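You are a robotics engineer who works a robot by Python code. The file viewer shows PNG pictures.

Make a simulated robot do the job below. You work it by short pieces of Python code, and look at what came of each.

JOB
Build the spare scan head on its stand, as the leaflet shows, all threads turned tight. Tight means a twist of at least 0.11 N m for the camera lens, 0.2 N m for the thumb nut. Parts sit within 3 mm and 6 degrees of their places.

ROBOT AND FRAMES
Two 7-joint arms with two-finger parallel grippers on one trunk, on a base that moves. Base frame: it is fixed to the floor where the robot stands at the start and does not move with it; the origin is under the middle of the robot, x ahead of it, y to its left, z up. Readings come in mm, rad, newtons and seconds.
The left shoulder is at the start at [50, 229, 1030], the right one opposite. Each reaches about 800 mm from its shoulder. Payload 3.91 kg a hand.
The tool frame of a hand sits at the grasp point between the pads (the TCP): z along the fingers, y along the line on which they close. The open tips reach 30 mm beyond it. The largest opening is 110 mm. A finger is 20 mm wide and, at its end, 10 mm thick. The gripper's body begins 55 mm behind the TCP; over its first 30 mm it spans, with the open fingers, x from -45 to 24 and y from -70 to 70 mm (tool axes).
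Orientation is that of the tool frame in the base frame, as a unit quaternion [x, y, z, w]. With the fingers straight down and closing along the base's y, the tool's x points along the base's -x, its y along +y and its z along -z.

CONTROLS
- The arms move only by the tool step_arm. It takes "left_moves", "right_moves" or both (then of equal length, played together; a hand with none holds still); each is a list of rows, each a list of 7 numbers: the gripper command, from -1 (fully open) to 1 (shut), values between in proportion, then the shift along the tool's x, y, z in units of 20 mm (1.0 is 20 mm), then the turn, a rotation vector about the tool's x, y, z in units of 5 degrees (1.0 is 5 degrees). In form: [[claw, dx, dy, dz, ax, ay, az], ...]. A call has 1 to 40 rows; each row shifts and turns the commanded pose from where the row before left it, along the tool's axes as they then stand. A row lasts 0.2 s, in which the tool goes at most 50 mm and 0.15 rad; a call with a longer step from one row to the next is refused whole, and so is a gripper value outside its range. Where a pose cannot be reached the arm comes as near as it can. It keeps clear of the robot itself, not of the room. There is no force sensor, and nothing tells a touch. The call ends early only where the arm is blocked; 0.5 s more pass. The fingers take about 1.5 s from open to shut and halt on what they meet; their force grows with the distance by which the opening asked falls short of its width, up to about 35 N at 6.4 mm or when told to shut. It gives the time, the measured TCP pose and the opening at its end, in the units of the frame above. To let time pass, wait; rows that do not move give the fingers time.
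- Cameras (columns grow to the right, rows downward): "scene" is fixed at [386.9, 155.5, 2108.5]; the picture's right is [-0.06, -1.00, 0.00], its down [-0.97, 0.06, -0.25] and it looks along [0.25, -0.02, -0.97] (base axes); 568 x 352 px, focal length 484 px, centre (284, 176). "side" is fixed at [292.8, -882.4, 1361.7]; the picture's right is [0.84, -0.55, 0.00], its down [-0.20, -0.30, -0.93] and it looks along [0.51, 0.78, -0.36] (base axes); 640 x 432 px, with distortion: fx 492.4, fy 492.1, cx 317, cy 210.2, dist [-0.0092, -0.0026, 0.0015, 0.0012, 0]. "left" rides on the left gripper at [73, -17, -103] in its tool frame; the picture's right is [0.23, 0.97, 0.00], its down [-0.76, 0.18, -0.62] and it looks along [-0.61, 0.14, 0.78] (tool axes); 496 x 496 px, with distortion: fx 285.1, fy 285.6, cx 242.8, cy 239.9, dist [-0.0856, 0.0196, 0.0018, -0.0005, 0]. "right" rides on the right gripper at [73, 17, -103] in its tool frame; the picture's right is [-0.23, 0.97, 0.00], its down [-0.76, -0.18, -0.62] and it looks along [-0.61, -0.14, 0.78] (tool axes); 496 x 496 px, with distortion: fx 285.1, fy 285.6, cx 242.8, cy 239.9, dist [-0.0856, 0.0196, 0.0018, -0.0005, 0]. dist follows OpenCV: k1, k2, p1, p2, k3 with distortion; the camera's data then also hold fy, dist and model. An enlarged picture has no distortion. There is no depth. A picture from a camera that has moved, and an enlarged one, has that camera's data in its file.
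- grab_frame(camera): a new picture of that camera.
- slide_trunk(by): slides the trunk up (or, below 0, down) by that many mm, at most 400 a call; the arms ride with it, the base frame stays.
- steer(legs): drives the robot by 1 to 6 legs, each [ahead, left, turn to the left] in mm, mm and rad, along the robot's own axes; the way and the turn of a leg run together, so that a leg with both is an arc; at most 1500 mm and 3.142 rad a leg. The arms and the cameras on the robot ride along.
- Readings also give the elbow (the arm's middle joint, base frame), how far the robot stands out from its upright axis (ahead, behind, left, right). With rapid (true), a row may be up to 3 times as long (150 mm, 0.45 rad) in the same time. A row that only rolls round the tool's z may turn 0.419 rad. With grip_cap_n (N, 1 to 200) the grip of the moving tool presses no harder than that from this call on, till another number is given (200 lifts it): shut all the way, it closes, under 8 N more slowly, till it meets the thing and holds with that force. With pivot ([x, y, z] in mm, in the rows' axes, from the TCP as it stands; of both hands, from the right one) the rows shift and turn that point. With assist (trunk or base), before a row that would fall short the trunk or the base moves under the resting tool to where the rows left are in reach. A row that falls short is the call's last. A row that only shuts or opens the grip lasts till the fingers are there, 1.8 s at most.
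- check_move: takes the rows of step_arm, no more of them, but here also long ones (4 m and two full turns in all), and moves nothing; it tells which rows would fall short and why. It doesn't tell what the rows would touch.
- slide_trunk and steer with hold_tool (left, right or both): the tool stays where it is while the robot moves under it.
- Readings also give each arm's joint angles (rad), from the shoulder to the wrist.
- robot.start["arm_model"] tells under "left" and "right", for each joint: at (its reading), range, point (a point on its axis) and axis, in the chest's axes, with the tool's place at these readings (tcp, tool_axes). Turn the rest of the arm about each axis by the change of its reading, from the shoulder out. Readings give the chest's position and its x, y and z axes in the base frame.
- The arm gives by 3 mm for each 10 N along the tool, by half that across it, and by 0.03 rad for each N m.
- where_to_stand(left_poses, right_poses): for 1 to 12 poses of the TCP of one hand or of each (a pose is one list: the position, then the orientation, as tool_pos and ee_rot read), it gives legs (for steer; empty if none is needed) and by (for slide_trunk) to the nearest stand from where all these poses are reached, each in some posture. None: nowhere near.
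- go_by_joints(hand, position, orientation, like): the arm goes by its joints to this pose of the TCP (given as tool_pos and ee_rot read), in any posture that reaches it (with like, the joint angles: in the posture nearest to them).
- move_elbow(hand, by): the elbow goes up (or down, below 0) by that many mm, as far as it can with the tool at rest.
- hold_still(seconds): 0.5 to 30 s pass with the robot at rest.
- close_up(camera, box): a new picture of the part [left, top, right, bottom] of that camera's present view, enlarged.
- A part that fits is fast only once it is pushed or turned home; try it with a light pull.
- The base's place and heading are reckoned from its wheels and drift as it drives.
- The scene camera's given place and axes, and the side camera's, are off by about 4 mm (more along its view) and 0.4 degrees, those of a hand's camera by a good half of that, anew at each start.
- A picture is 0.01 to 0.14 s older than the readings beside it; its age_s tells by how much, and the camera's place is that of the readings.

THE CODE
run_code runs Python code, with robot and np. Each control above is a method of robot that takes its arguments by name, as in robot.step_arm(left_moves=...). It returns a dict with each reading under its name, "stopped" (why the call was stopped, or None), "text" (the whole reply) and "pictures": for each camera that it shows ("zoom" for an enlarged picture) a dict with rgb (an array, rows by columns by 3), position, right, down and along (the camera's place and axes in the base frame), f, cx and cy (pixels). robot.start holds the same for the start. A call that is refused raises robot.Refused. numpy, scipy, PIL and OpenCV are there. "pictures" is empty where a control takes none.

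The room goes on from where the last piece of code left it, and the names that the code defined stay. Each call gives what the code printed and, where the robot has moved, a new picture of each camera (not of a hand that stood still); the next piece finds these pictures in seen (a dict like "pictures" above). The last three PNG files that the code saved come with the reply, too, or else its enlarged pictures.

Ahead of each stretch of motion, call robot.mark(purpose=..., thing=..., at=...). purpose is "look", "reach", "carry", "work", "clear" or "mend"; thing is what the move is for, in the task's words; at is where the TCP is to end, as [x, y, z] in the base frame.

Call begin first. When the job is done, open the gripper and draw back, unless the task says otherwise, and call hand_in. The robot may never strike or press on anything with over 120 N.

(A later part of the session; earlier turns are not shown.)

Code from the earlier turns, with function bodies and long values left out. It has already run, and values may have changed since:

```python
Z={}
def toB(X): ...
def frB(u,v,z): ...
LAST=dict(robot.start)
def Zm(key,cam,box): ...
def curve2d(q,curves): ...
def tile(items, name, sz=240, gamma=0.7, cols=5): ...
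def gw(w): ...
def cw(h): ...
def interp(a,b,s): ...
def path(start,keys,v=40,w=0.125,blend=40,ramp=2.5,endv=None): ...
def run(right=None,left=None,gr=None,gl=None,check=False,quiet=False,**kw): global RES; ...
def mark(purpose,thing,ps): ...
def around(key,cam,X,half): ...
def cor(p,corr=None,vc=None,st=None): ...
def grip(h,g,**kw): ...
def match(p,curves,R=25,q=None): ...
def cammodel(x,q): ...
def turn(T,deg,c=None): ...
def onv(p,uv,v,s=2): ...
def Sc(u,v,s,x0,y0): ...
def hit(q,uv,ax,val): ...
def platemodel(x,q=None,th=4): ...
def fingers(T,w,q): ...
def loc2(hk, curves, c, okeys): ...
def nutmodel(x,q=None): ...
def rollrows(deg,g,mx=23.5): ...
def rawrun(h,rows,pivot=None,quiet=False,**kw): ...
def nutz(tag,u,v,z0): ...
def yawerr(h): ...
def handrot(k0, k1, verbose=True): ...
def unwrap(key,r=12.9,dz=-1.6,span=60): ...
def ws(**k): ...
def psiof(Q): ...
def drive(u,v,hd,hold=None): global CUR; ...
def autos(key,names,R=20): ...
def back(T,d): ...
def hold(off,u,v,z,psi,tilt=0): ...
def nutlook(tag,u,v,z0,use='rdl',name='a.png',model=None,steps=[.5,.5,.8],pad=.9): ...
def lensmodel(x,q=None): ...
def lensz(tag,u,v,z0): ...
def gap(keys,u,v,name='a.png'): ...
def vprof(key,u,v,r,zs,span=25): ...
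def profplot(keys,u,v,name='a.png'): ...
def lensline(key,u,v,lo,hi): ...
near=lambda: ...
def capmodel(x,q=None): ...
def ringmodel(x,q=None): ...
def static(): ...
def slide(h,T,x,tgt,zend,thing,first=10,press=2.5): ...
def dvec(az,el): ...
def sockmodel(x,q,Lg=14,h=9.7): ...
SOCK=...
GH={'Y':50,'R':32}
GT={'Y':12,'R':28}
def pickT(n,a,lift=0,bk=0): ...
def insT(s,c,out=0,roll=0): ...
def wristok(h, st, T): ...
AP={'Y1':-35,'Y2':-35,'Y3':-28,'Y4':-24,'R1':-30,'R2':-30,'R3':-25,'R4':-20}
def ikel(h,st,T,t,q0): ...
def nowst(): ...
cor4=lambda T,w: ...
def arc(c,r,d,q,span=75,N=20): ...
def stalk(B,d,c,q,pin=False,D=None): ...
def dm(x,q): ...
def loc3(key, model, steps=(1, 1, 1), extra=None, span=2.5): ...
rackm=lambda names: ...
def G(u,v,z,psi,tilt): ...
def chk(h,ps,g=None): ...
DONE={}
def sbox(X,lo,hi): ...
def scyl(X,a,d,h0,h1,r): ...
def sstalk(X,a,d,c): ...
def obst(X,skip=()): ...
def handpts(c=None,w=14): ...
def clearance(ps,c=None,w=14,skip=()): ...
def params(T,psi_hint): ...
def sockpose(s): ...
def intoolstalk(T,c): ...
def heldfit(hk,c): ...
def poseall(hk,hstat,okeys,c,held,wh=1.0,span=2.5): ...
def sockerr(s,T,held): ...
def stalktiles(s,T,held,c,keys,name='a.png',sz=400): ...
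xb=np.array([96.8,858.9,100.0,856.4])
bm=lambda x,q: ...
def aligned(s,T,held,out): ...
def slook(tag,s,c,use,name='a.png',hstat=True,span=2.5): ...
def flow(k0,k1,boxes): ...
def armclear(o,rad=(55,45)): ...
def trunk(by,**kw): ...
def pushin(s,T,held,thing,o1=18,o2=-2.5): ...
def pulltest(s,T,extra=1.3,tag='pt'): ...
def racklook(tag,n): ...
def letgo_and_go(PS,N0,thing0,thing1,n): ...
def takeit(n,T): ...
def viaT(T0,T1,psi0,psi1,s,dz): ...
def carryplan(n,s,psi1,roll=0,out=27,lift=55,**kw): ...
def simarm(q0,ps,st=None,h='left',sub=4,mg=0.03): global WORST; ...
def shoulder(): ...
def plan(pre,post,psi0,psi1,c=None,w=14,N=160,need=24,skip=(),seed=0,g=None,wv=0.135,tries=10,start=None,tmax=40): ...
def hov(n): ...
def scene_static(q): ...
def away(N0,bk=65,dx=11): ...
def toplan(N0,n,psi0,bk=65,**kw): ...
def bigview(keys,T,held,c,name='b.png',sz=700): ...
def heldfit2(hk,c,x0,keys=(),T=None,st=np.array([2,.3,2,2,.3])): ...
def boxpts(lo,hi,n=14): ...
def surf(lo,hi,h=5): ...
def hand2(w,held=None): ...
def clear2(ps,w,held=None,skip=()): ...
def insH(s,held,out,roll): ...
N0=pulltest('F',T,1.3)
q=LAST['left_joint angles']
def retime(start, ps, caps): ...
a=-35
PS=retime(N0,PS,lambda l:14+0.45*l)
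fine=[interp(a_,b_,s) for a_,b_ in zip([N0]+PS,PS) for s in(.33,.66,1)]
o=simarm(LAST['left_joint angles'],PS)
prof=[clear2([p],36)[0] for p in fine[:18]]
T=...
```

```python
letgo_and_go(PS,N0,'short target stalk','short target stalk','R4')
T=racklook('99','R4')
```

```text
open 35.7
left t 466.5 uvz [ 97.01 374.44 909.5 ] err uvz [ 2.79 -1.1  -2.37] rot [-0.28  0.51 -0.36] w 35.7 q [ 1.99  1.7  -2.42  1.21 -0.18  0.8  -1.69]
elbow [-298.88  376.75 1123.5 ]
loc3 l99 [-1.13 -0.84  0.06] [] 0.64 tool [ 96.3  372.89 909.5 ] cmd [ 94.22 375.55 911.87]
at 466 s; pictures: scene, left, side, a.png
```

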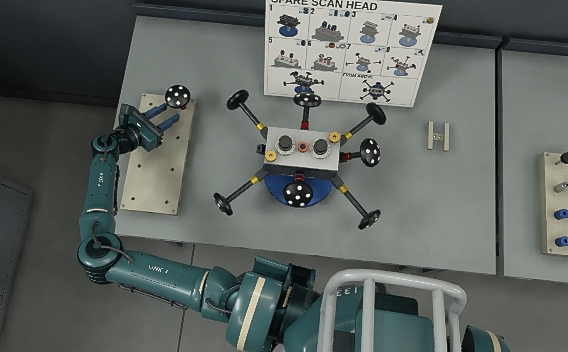

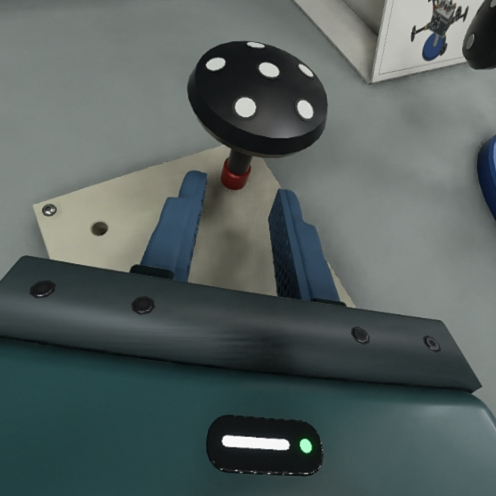

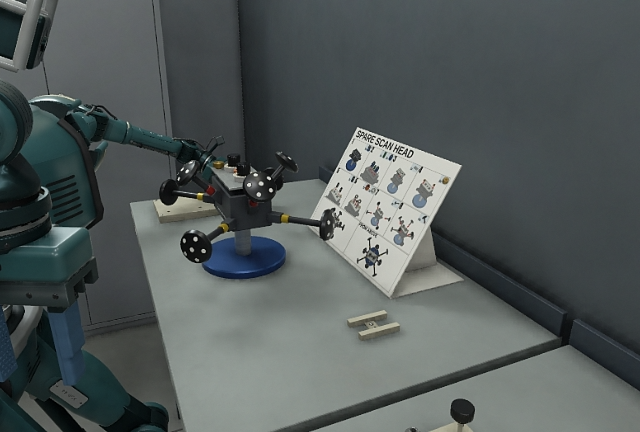

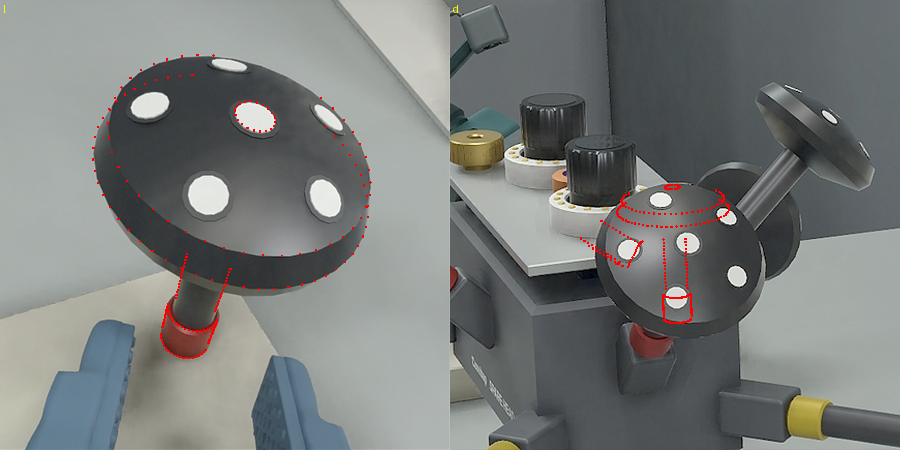

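```python
takeit('R4',T)
Zm('l100h','left',[140,70,400,330]); held=heldfit('l100h','R')
PS=carryplan('R4','L',270,out=28,lift=75)
if PS:
    PS=retime(cw('left'),PS,lambda l:7 if l<20 else 7+1.2*(l-20))
    print(len(PS),np.array([toB(p[0]) for p in PS[:8]]).round(1))
    fine=[interp(a_,b_,s) for a_,b_ in zip(PS,PS[1:]) for s in(.5,1)]
    print(clear2(fine[6:],13,held)); print(chk('left',PS+[insT('L','R',10),insT('L','R',-4),away(insT('L','R',0))],1))
```

```text
left t 468.6 uvz [130.28 350.71 905.4 ] err uvz [-0.1   0.48  0.01] rot [-0.13  0.48 -0.4 ] w 12.7 q [ 1.95  1.55 -2.51  1.17  0.05  0.74 -1.79]
held [ 0.21 -0.06  0.11 -0.06  0.25] 0.35
plan: try 0 rows 22 clear [(42, 'sockL', 15), (42, 'stalkFL', 5), (51, 'rack', 0), (62, 'body', 10)] 33s
[(-8, 'rack', 0), (12, 'sockL', 21), (42, 'stalkFL', 7), (62, 'body', 12)]
arm [(84, 'rack', 0), (121, 'lensL', 21), (122, 'nutL', 10), (139, 'stalkNL', 7)] [ 2.2   1.19 -1.93  1.99 -1.44  1.94  2.52] [-179.  323. 1218.]
[[ 130.  350.  913.]
 [ 116.  325.  991.]
 [  86.  273. 1017.]
 [  59.  229. 1040.]
 [  40.  205. 1057.]
 [  23.  185. 1074.]
 [   7.  166. 1089.]
 [   0.  140. 1079.]]
24 [[ 130.4  350.2  912.4]
 [ 130.4  350.2  920.1]
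 [ 130.4  350.2  927.1]
 [ 129.5  348.7  943.8]
 [ 123.9  339.   976.8]
 [ 113.9  321.5  993.3]
 [ 104.4  304.9 1002. ]
 [  94.4  287.5 1010.3]]
[(11.9, 'sockL', 39), (25.0, 'body', 39), (38.5, 'rack', 0), (41.6, 'nutL', 39)]
(True, 27, 'every row is in reach')
at 469 s; pictures: scene, left, side, 897_zoom.png
```

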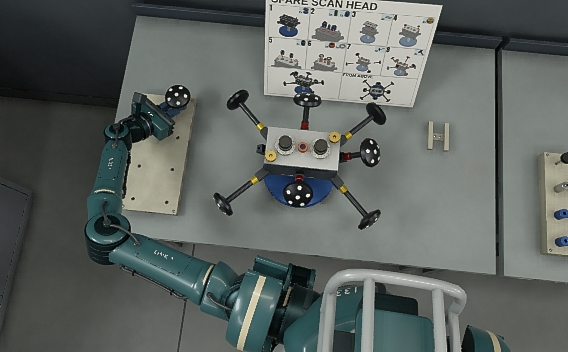

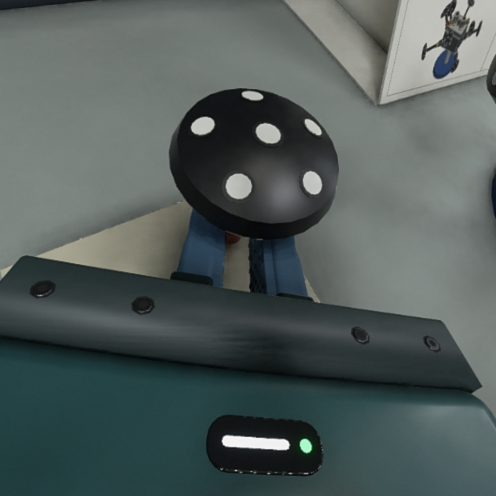

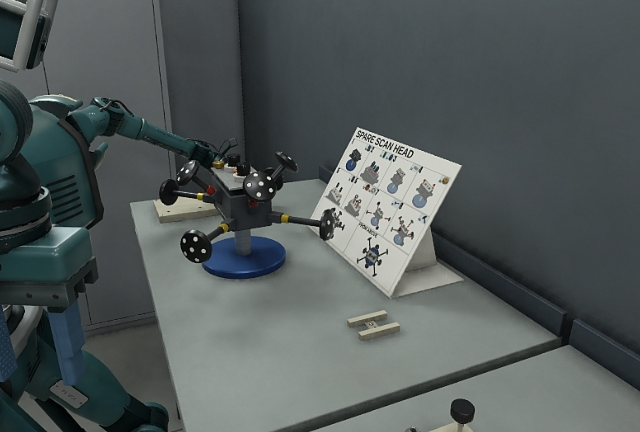

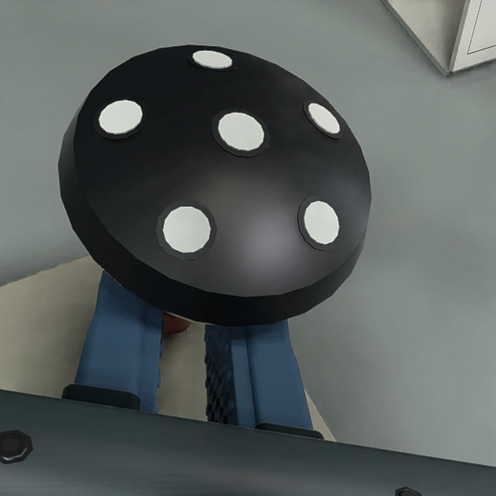

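```python
mark('carry','short target stalk',PS[-1])
r=run(left=PS[:4],gl=1)
Zm('l101h','left',[140,70,400,330]); h2=heldfit('l101h','R')
fl=flow('l100h','l101h',[(90,70,340,280)]); print(fl)
if fl[0] is not None and fl[0][0]>.9 and np.abs(fl[0][1]).max()<4:
    rest=retime(cw('left'),PS[4:],lambda l:14+1.0*l)
    r=run(left=rest,gl=1)
    T,held=slook('102','L','R','ds',hstat='full',span=3)
    bigview(['l102s','d102'],T,held,'R')
```

```text
left t 469.9 uvz [128.85 349.04 944.1 ] err uvz [-0.65  0.37  0.31] rot [-0.19  0.37 -0.45] w 12.5 q [ 2.03  1.64 -2.37  1.25 -0.29  0.74 -1.53]
held [ 0.18 -0.09  0.19 -0.12  0.24] 0.36
[(0.999, array([-0.18, -0.08]))]
left t 474.5 uvz [   0.11  140.82 1080.9 ] err uvz [0.11 0.83 1.84] rot [-0.07  0.69 -0.26] w 12.5 q [ 2.09  1.2  -1.8   1.97 -1.47  1.98  2.51]
held [-0.14 -0.05  0.3  -0.12 -0.07] 0.38
pose [-0.79  1.71  0.12] [ 0.04 -0.02 -0.03] [0.2  0.32 0.2 ]
collar out 31.08; tip side 0.67 up -0.46; lean side -0.61 up 0.10 deg
at 474 s; pictures: scene, left, side, a.png, b.png
```

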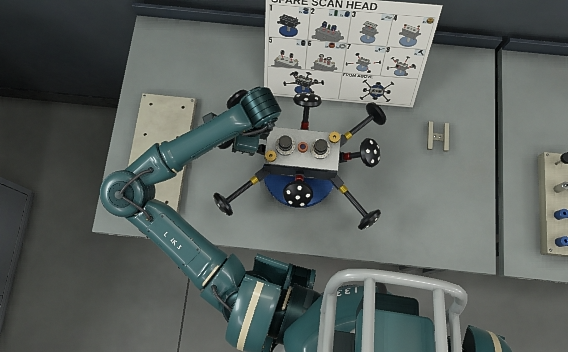

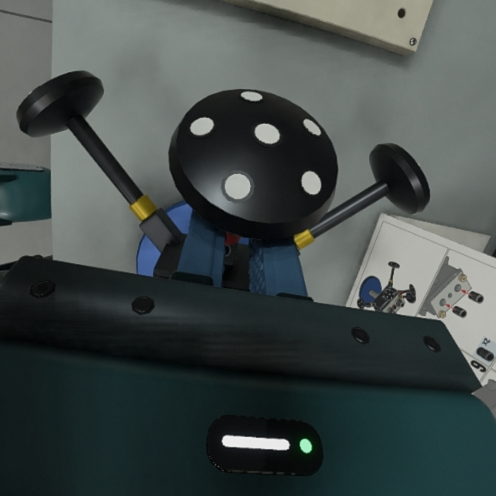

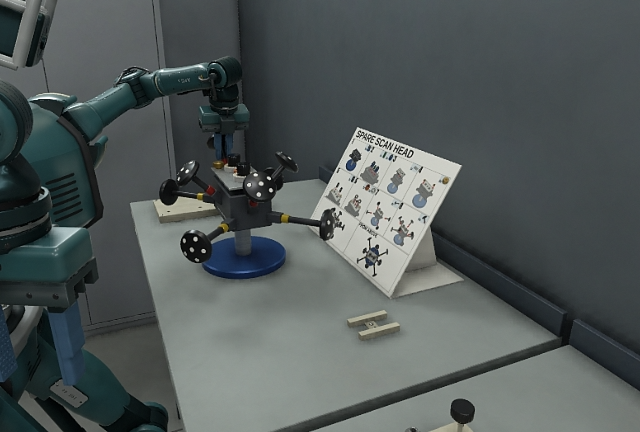

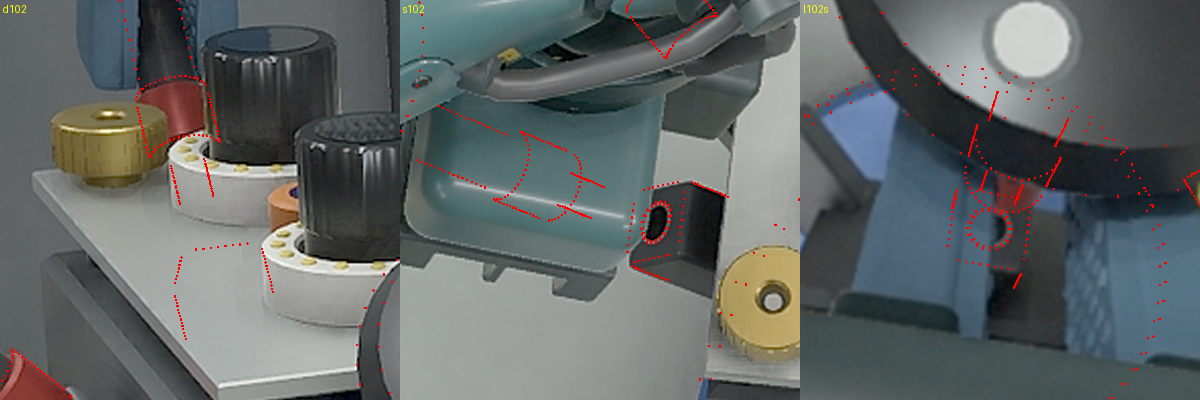

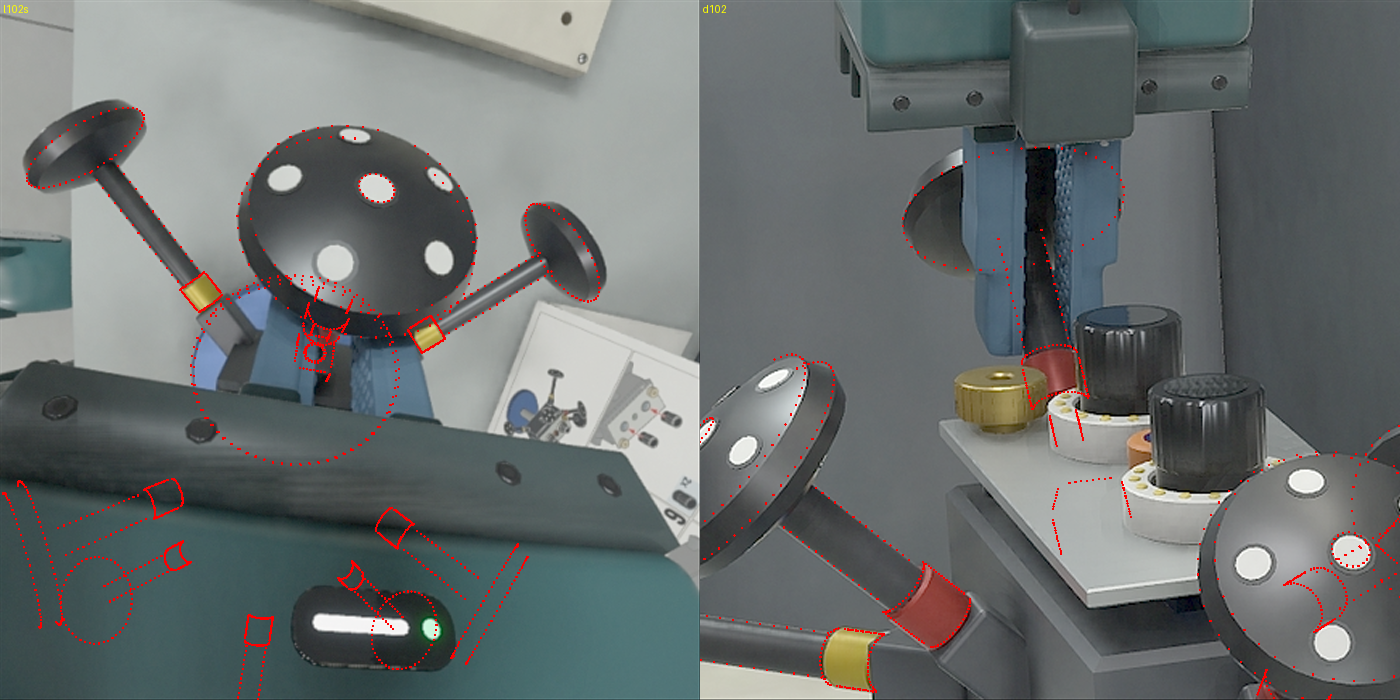

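```python
M,dd=sockpose('L')
around('d102z','side',M+70*dd,26); around('l102z','left',M,28)
q=cor(Z['l102s']); 
for nm,s_ in(('a','NL'),('b','FL')):
    M_,d_=sockpose(s_); around('l102'+nm,'left',M_+50*d_,62)
T=poseall('l102h',['l102a','l102b','l102s'],['d102z'],'R',held,span=1.5); sockerr('L',T,held)
bigview(['l102z','d102z'],T,held,'R','a.png',750); bigview(['l102a','l102b'],T,held,'R','b.png',600)
```

```text
pose [0.11 0.61 0.77] [ 0.03  0.07 -0.09] [0.42 0.33 0.2  0.24]
collar out 32.06; tip side 0.67 up -0.36; lean side -0.72 up 0.11 deg
at 474 s; pictures: a.png, b.png
```

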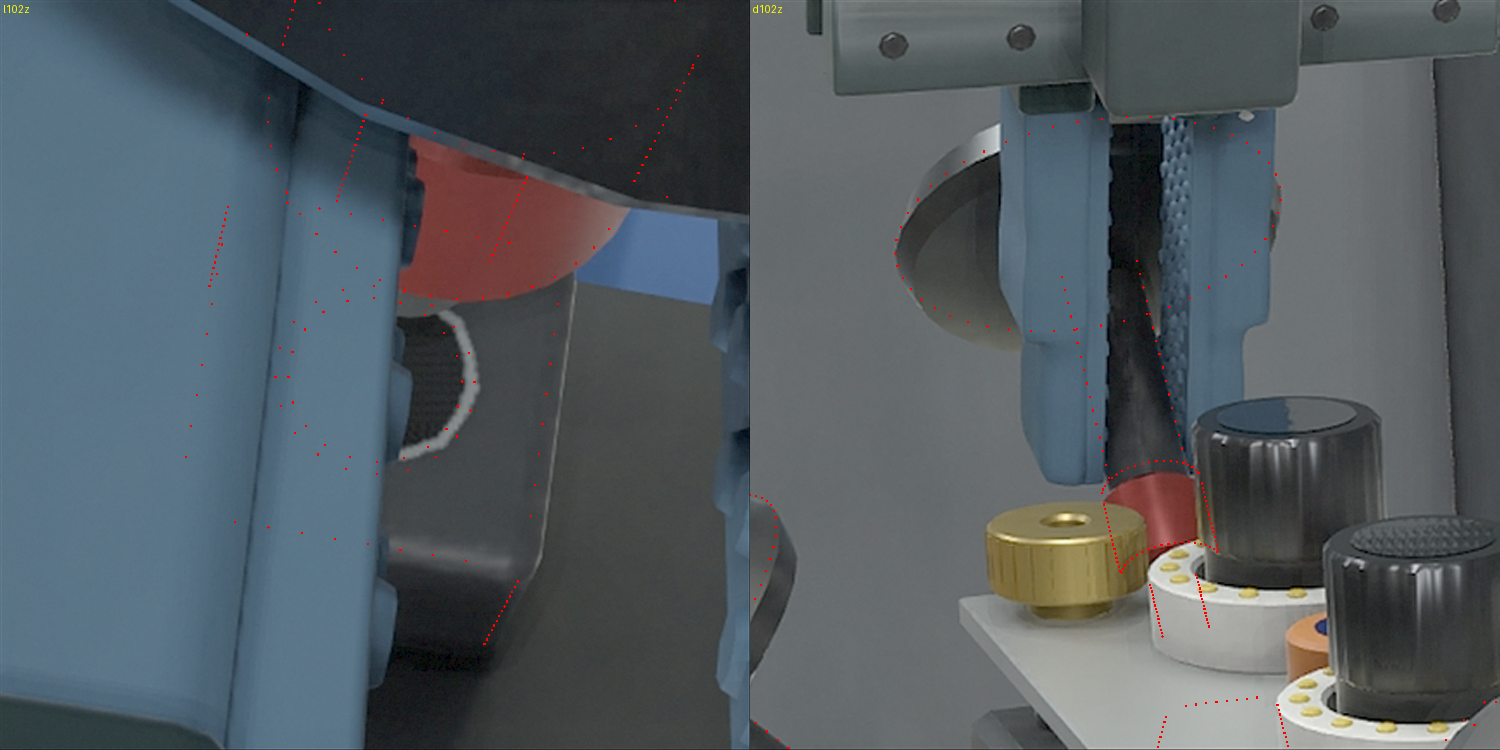

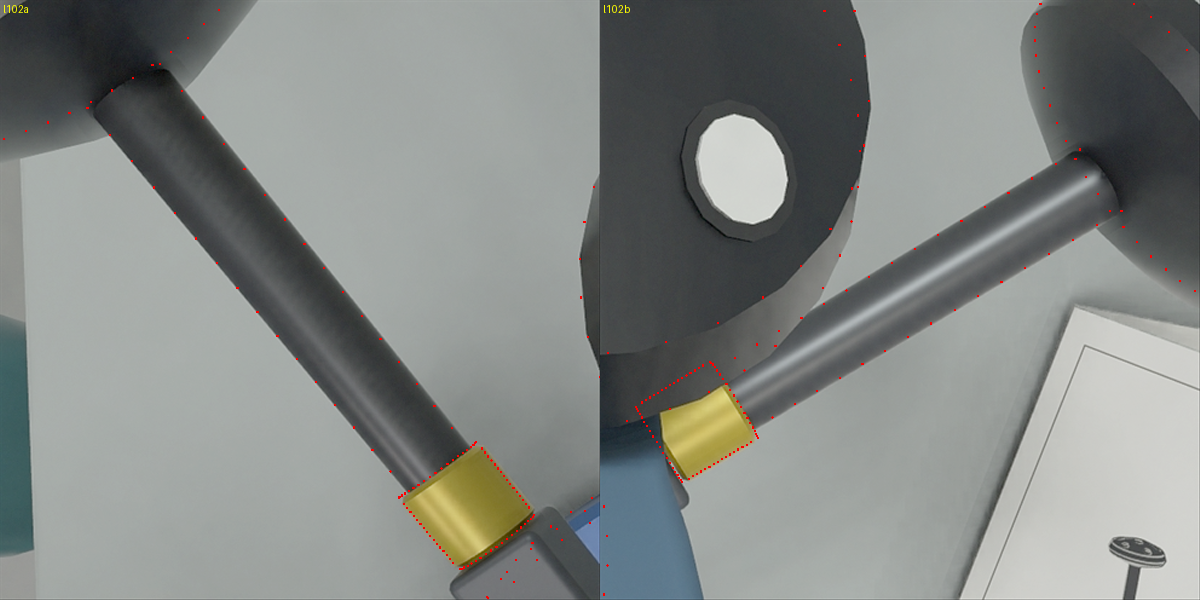

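```python
Tb=(T[0]-1.3*dd,T[1])
pushin('L',Tb,held,'short target stalk',o1=18.5,o2=-3.0)
T,held=slook('103','L','R','ds',hstat='full')
bigview(['l103s','d103'],T,held,'R')
```

```text
(True, 11, 'every row is in reach')
left t 476.9 uvz [   0.88  119.53 1059.5 ] err uvz [0.74 1.54 2.04] rot [-0.22 -0.43 -0.01] w 12.5 q [ 2.03  1.16 -1.8   2.01 -1.48  1.92  2.59]
load mm 2.527733350231468
held [-0.2   0.05  0.45 -0.2  -0.18] 0.35
pose [-1.4   1.6  -0.34] [ 0.03  0.   -0.01] [0.19 0.2  0.21]
collar out 0.26; tip side -0.27 up -0.44; lean side 0.42 up -0.02 deg
at 477 s; pictures: scene, left, side, a.png, b.png
```

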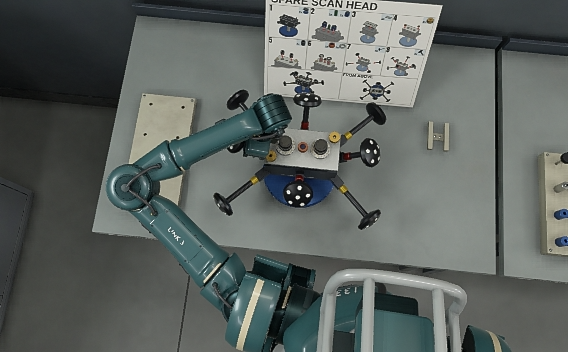

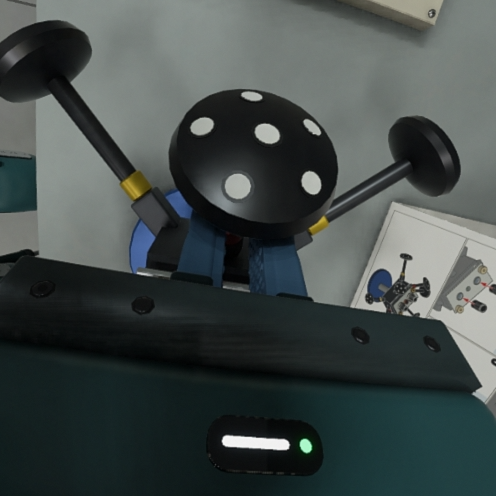

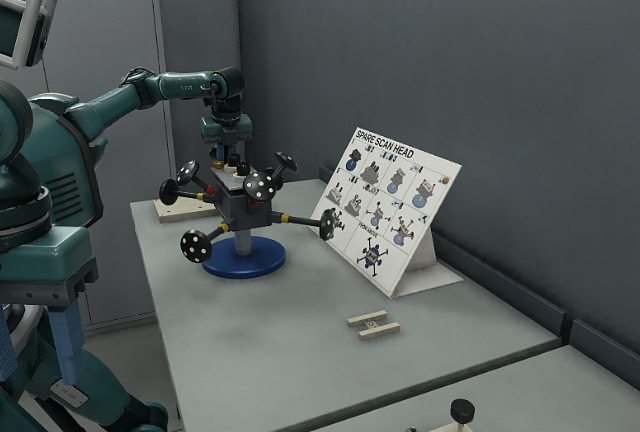

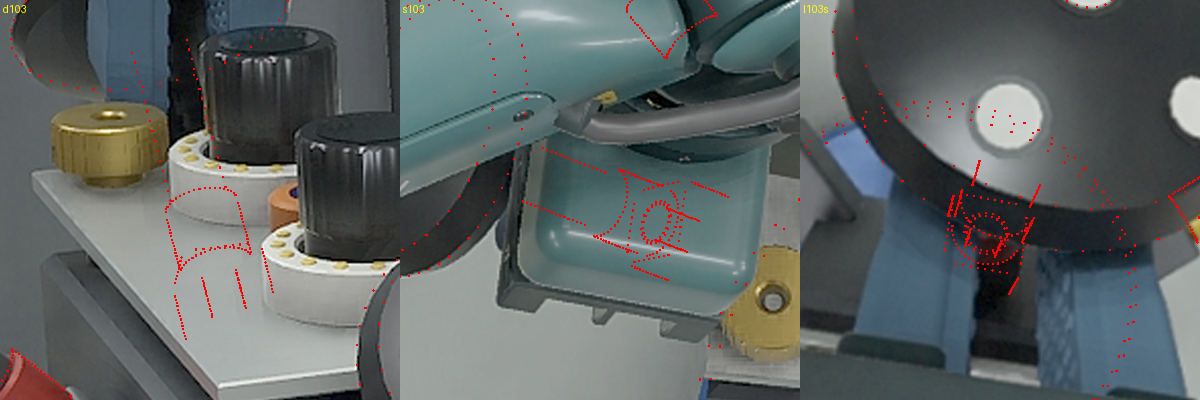

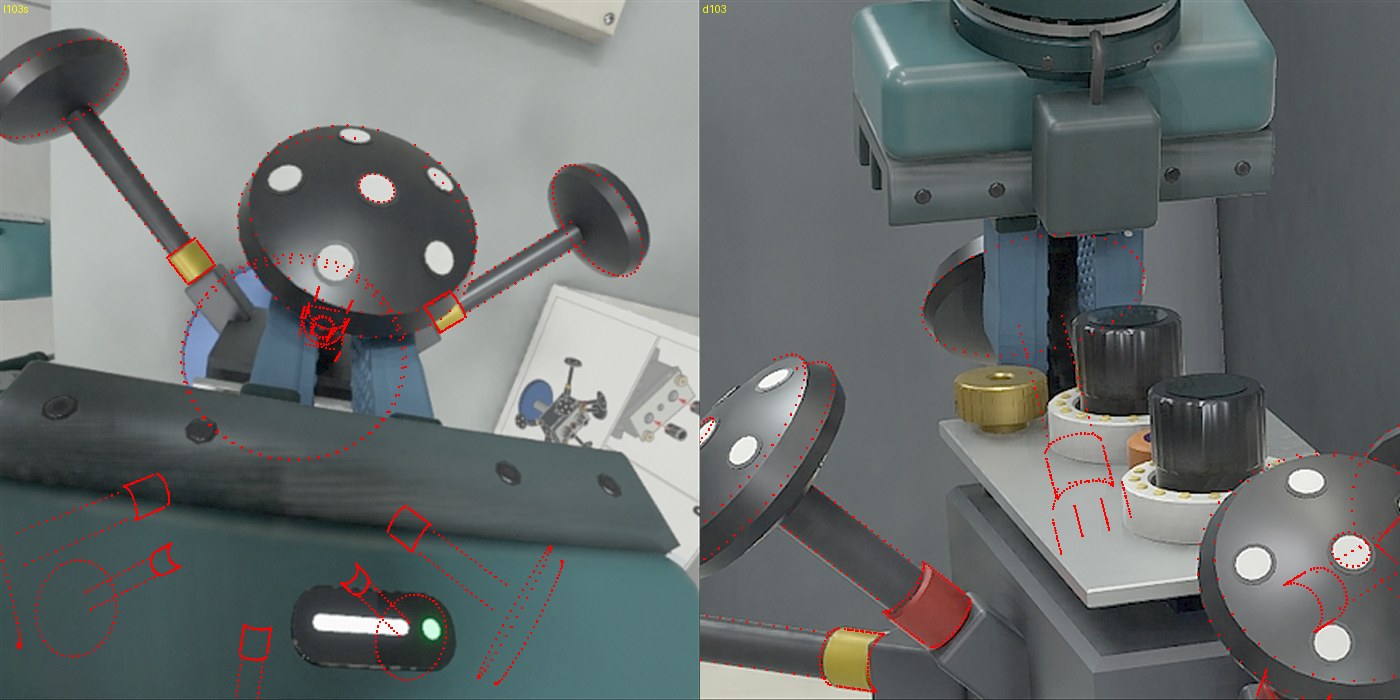

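```python
N0=pulltest('L',T,1.5)
DONE['L']='R'
A=away(N0,80,13); E=G(-30,330,1190,235,0)
PS=retime(N0,path(N0,[A,G(-5,190,1180,260,-8),E],blend=40),lambda l:16+0.5*l)
fine=[interp(a_,b_,s) for a_,b_ in zip([N0]+PS,PS) for s in(.5,1)]
print(len(PS),[(d,k) for d,k,_ in [clear2([p],36)[0] for p in fine[:16]]]); o=simarm(LAST['left_joint angles'],PS); print(armclear(o),o[-1][0],chk('left',PS,gw(36)))
```

```text
load was 3.35 mm; pulled to 1.50 mm; hand moved 0.01 mm
12 [(2.4, 'stalkL'), (3.5, 'stalkL'), (4.9, 'stalkL'), (6.3, 'stalkL'), (6.0, 'stalkL'), (10.5, 'stalkL'), (16.0, 'stalkL'), (23.7, 'stalkL'), (31.1, 'stalkL'), (39.3, 'stalkL'), (48.6, 'stalkL'), (61.0, 'stalkL'), (73.0, 'stalkL'), (85.6, 'stalkL'), (97.8, 'stalkL'), (111.1, 'stalkL')]
[(103, 'stalkL', 0), (187, 'stalkF', 4), (195, 'stalkNL', 10)] [ 2.91  1.23 -2.53  1.3  -1.32  1.97  1.11] (False, 12, 'left hand would fall short: row 8, 9, 10, 11, 12 (row 8: joint 1, 6 at its end (1 is at the shoulder); short by 14.0 mm and 0.035 rad; another posture')
at 478 s; pictures: scene, side
```

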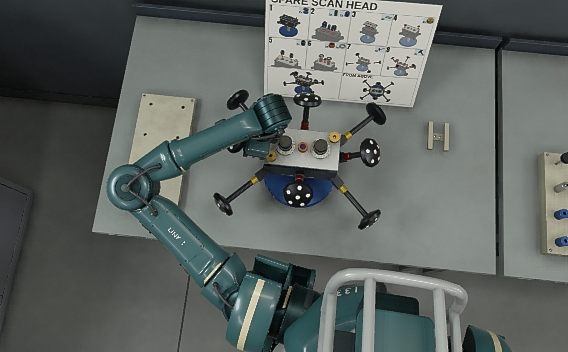

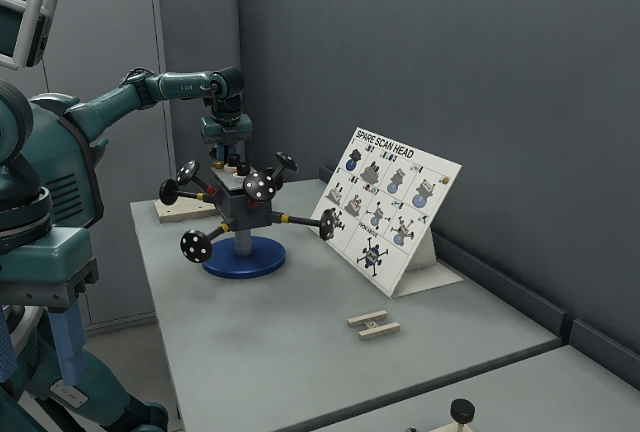

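```python
for E,V in((G(-20,350,1100,230,-25),G(-5,200,1150,255,-18)),(G(-10,340,1110,215,-35),G(0,200,1145,245,-25)),(G(-40,330,1110,240,-20),G(-10,190,1140,260,-17))):
    PS=retime(N0,path(N0,[away(N0,75,12),V,E],blend=40),lambda l:16+0.5*l)
    fine=[interp(a_,b_,s) for a_,b_ in zip([N0]+PS,PS) for s in(.5,1)]
    o=simarm(LAST['left_joint angles'],PS); ok=chk('left',PS,gw(36))
    print(len(PS),[clear2([p],36)[0][0] for p in fine],armclear(o)[:2],o[-1][0],ok[0])
    if ok[0]: break
```

```text
12 [2.4, 3.5, 4.8, 6.1, 4.7, 7.7, 8.8, 15.4, 17.3, 26.9, 38.1, 50.7, 61.7, 72.6, 80.2, 87.9, 95.3, 104.5, 114.9, 126.4, 130.9, 134.2, 135.4, 136.7] [(103, 'stalkL', 0), (162, 'stalkNL', 11)] [ 2.93  1.73 -2.35  1.87 -2.02  1.97  1.08] False
13 [2.4, 3.4, 4.8, 6.3, 3.7, 7.4, 7.9, 13.9, 14.7, 19.0, 27.0, 36.3, 44.9, 54.4, 62.9, 71.4, 78.3, 85.3, 92.8, 101.4, 109.4, 115.2, 119.0, 122.8, 124.1, 125.4] [(103, 'stalkL', 0), (172, 'stalkNL', 10)] [ 2.49  1.85 -1.82  2.1  -2.02  1.91  0.86] False
12 [2.4, 3.3, 4.2, 5.5, 5.1, 6.2, 7.9, 12.5, 13.6, 18.2, 28.2, 39.9, 50.8, 61.6, 70.0, 78.4, 86.2, 94.7, 104.4, 115.1, 121.6, 128.4, 130.9, 133.4] [(103, 'stalkL', 0), (173, 'stalkNL', 11)] [ 2.91  1.56 -2.44  1.82 -1.81  1.97  1.39] False
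at 478 s; pictures: scene, side
```

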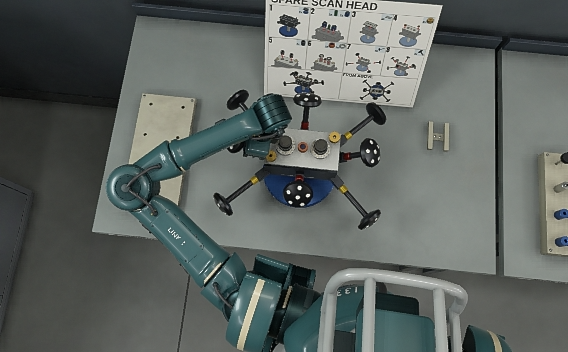

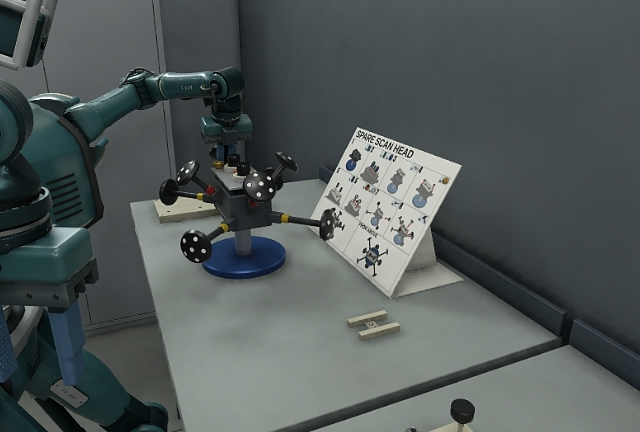

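```python
good=None
for E,V in((G(-30,300,1130,260,30),G(-5,175,1160,268,8)),(G(-40,290,1120,265,35),G(-10,170,1150,270,12)),(G(-40,280,1140,270,40),G(-10,160,1155,270,15))):
    PS=retime(N0,path(N0,[away(N0,80,13),V,E],blend=40),lambda l:16+0.5*l)
    fine=[interp(a_,b_,s) for a_,b_ in zip([N0]+PS,PS) for s in(.5,1)]
    o=simarm(LAST['left_joint angles'],PS); ok=chk('left',PS,gw(36)); pr=[clear2([p],36)[0][0] for p in fine]
    print(len(PS),pr,armclear(o)[:2],o[-1][0],ok[0])
    if ok[0] and min(pr[2:])>4 and min(pr[9:])>18: good=PS; break
if good:
    mark('clear','short target stalk',good[-1])
    run(left=[N0,N0],gl=[1,gw(36)],quiet=True); print('open',LAST['left_width'])
    if LAST['left_width']<33: grip('left',gw(36))
    n=len(good); r=run(left=good,gl=[gw(36)]*5+list(np.linspace(gw(36),-1,n-5)))
```

```text
12 [2.4, 3.5, 4.9, 6.3, 6.1, 10.3, 15.0, 20.3, 24.0, 30.4, 34.9, 41.0, 47.7, 56.5, 65.3, 75.3, 83.7, 92.3, 100.6, 108.9, 113.8, 118.9, 120.9, 122.9] [(103, 'stalkL', 0), (173, 'stalkNL', 10)] [ 0.51  1.75 -0.19  1.36 -0.9   1.98  1.57] False
13 [2.4, 3.4, 4.4, 5.7, 6.3, 8.6, 13.3, 18.8, 18.6, 21.8, 24.7, 28.4, 31.7, 36.5, 42.3, 50.0, 57.9, 66.0, 74.3, 82.7, 90.1, 97.6, 102.5, 107.8, 109.7, 111.6] [(103, 'stalkL', 0), (172, 'stalkNL', 4)] [ 0.95  1.76 -0.62  1.43 -0.85  1.93  1.67] True
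open 35.7
left t 482.8 uvz [ -40.47  300.72 1134.8 ] err uvz [-1.47 -0.7  -1.58] rot [-0.17 -0.36  0.27] w 109.9 q [ 1.71  1.68 -1.23  1.45 -0.96  2.02  1.76]
at 483 s; pictures: scene, left, side
```

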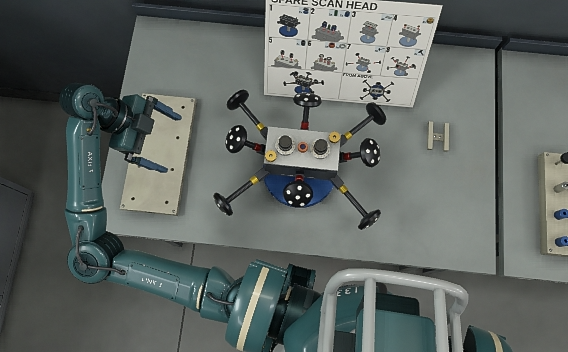

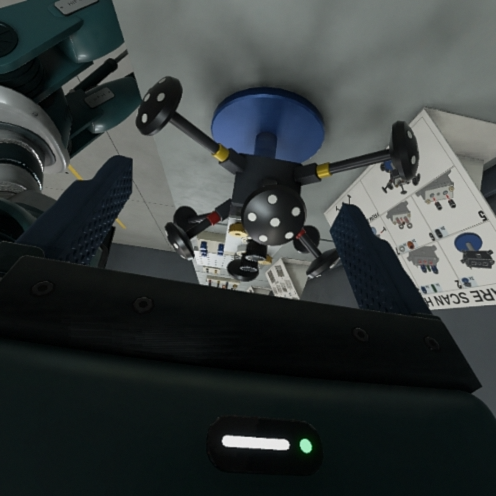

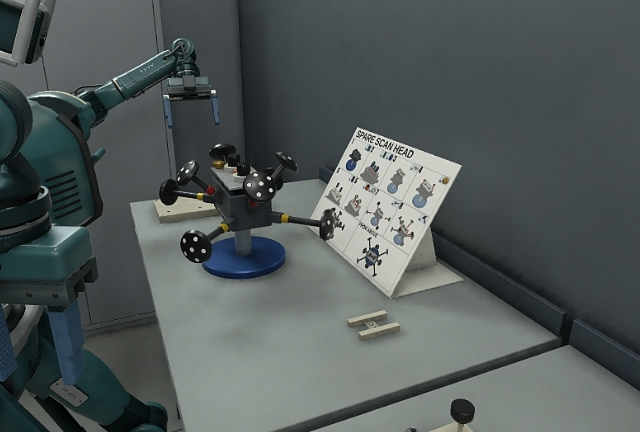

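```python
around('sF','scene',frB(0,0,1020),105); around('dF','side',frB(0,0,1000),110); Zm('leafF','scene',[255,0,450,115])
it=[]
for k in('sF','dF'):
    q=cor(Z[k]); L=bm(xb,q)
    for s_ in SOCK:
        M_,d_=sockpose(s_); L+=stalk(M_+(1.1 if DONE[s_]=='Y' else .2)*d_,d_,DONE[s_],q)
    U=curve2d(q,L)[0]; sh=Z[k]['rgb'].shape; it.append((Z[k],k,[U],np.array(sh[1::-1])/2,sh[0]/2))
tile(it,'a.png',800,.6)
around('sT','scene',frB(0,0,1060),52); around('dT','side',frB(0,0,1055),42)
it=[(Z[k],k,[],np.array(Z[k]['rgb'].shape[1::-1])/2,Z[k]['rgb'].shape[1]/2) for k in('sT','dT')]; tile(it,'b.png',800,.6)
Zm('leafD','side',[300,120,470,305]); 
it=[(Z[k],k,[],np.array(Z[k]['rgb'].shape[1::-1])/2,max(Z[k]['rgb'].shape[:2])/2) for k in('leafF','leafD')]; tile(it,'c.png',800,.9)
```

```text
at 483 s; pictures: a.png, b.png, c.png
```

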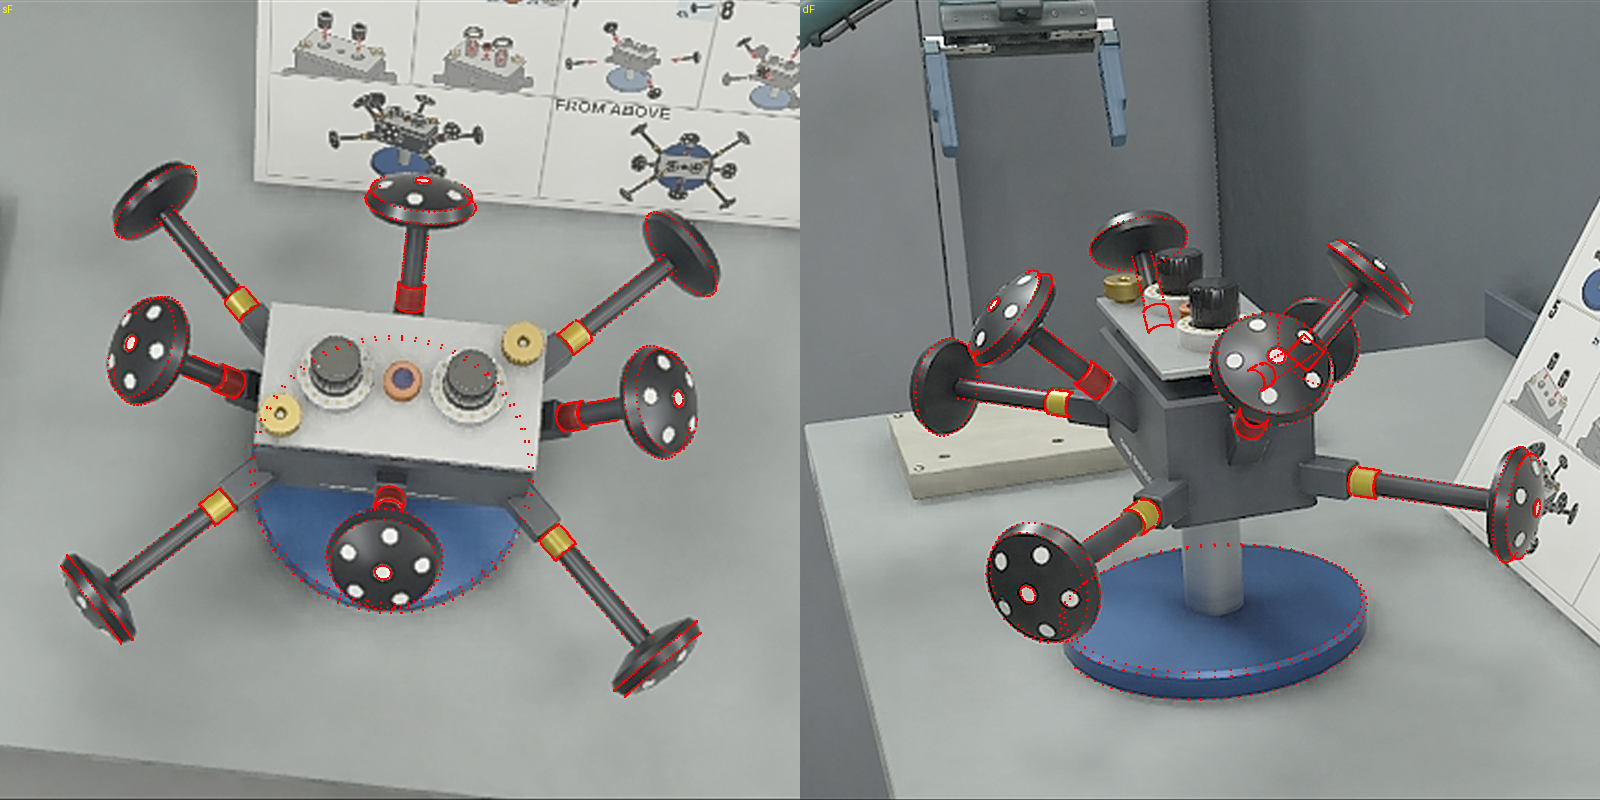

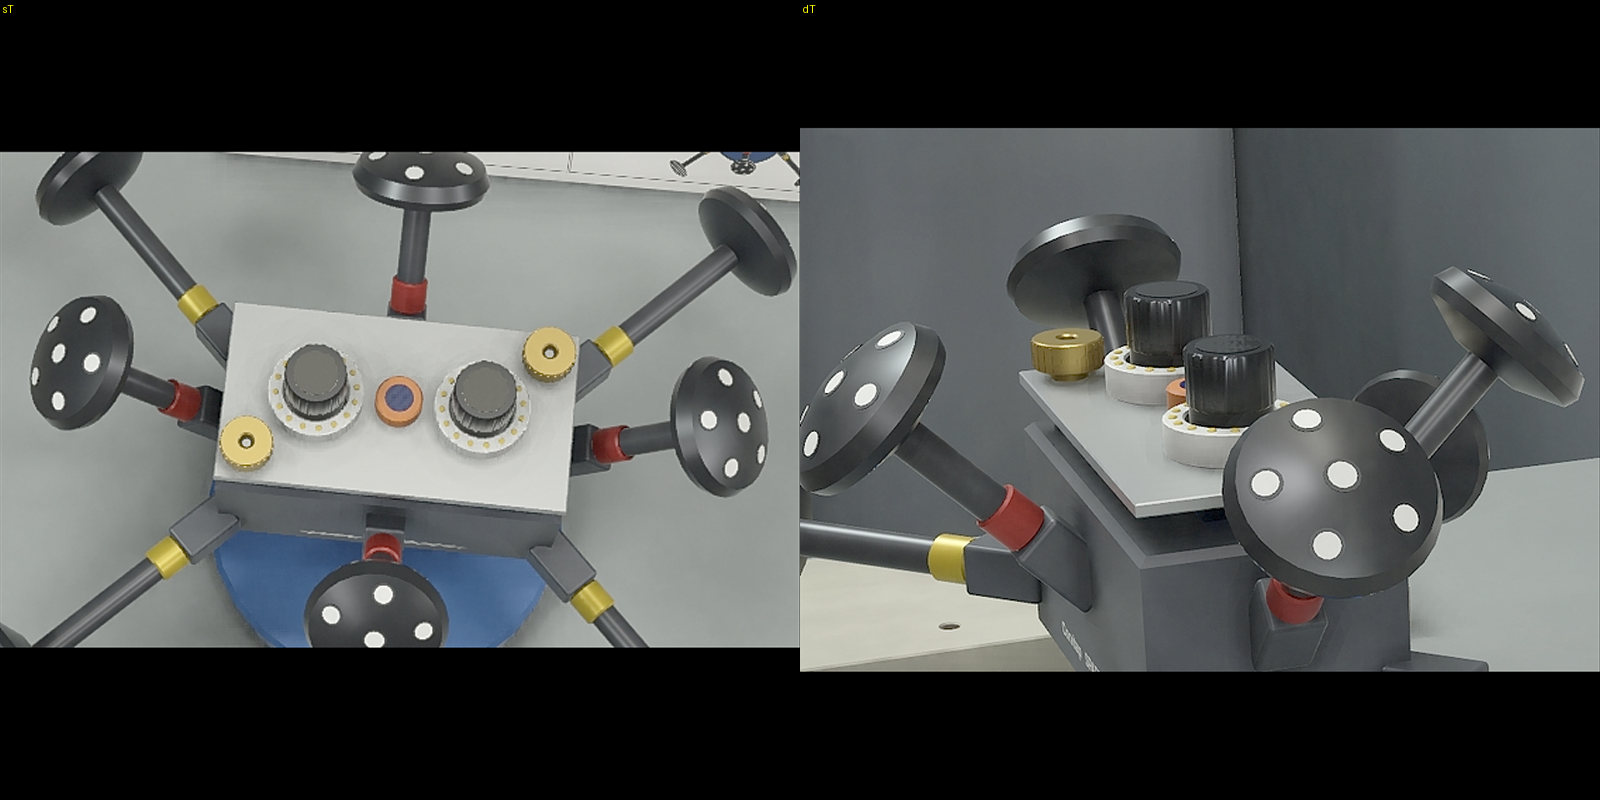

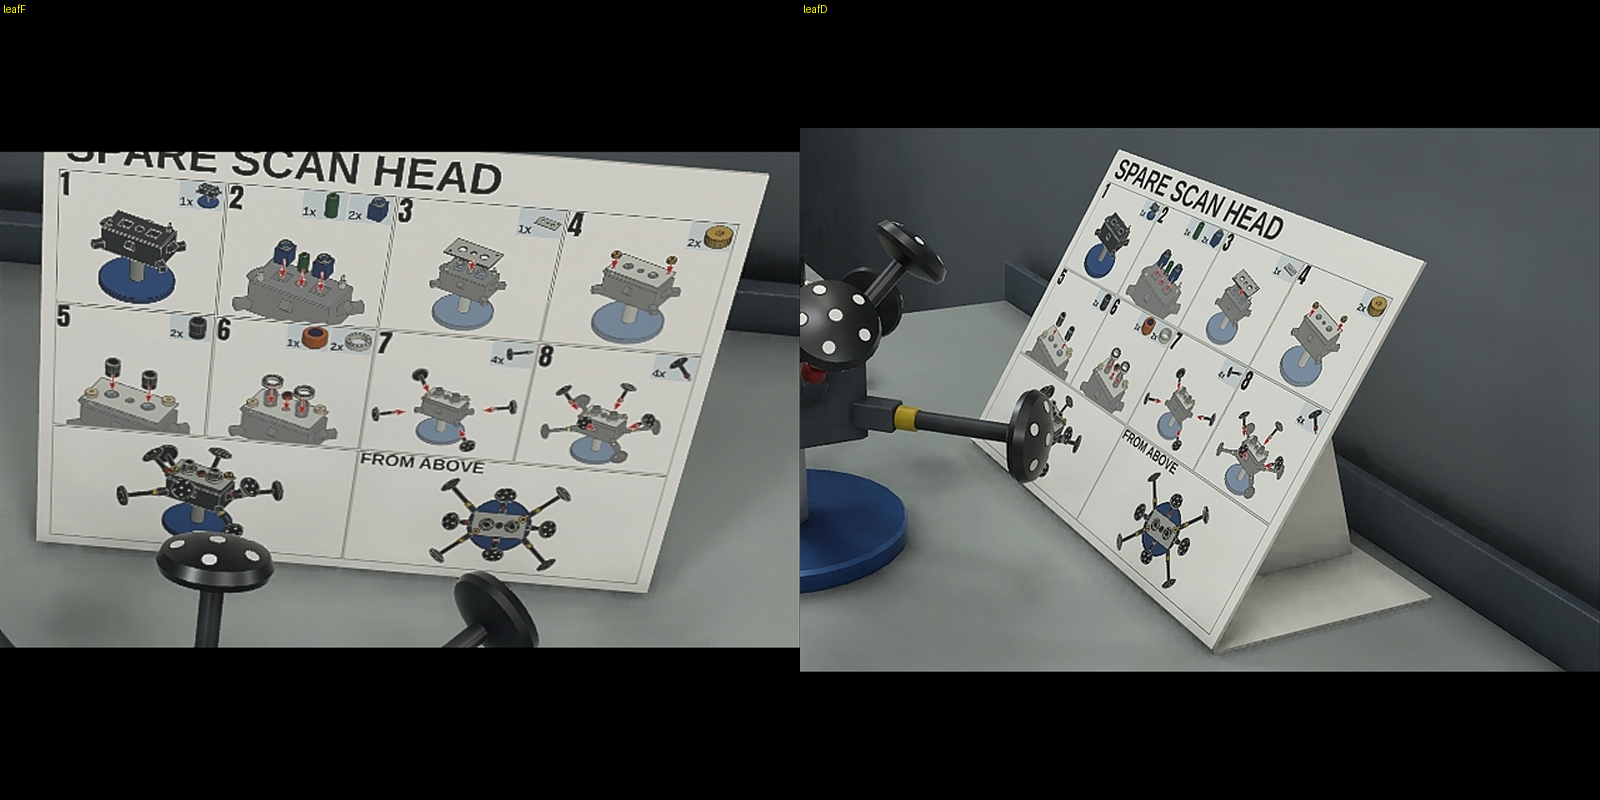

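Request:
hand_in()

```text
Handed in.
```

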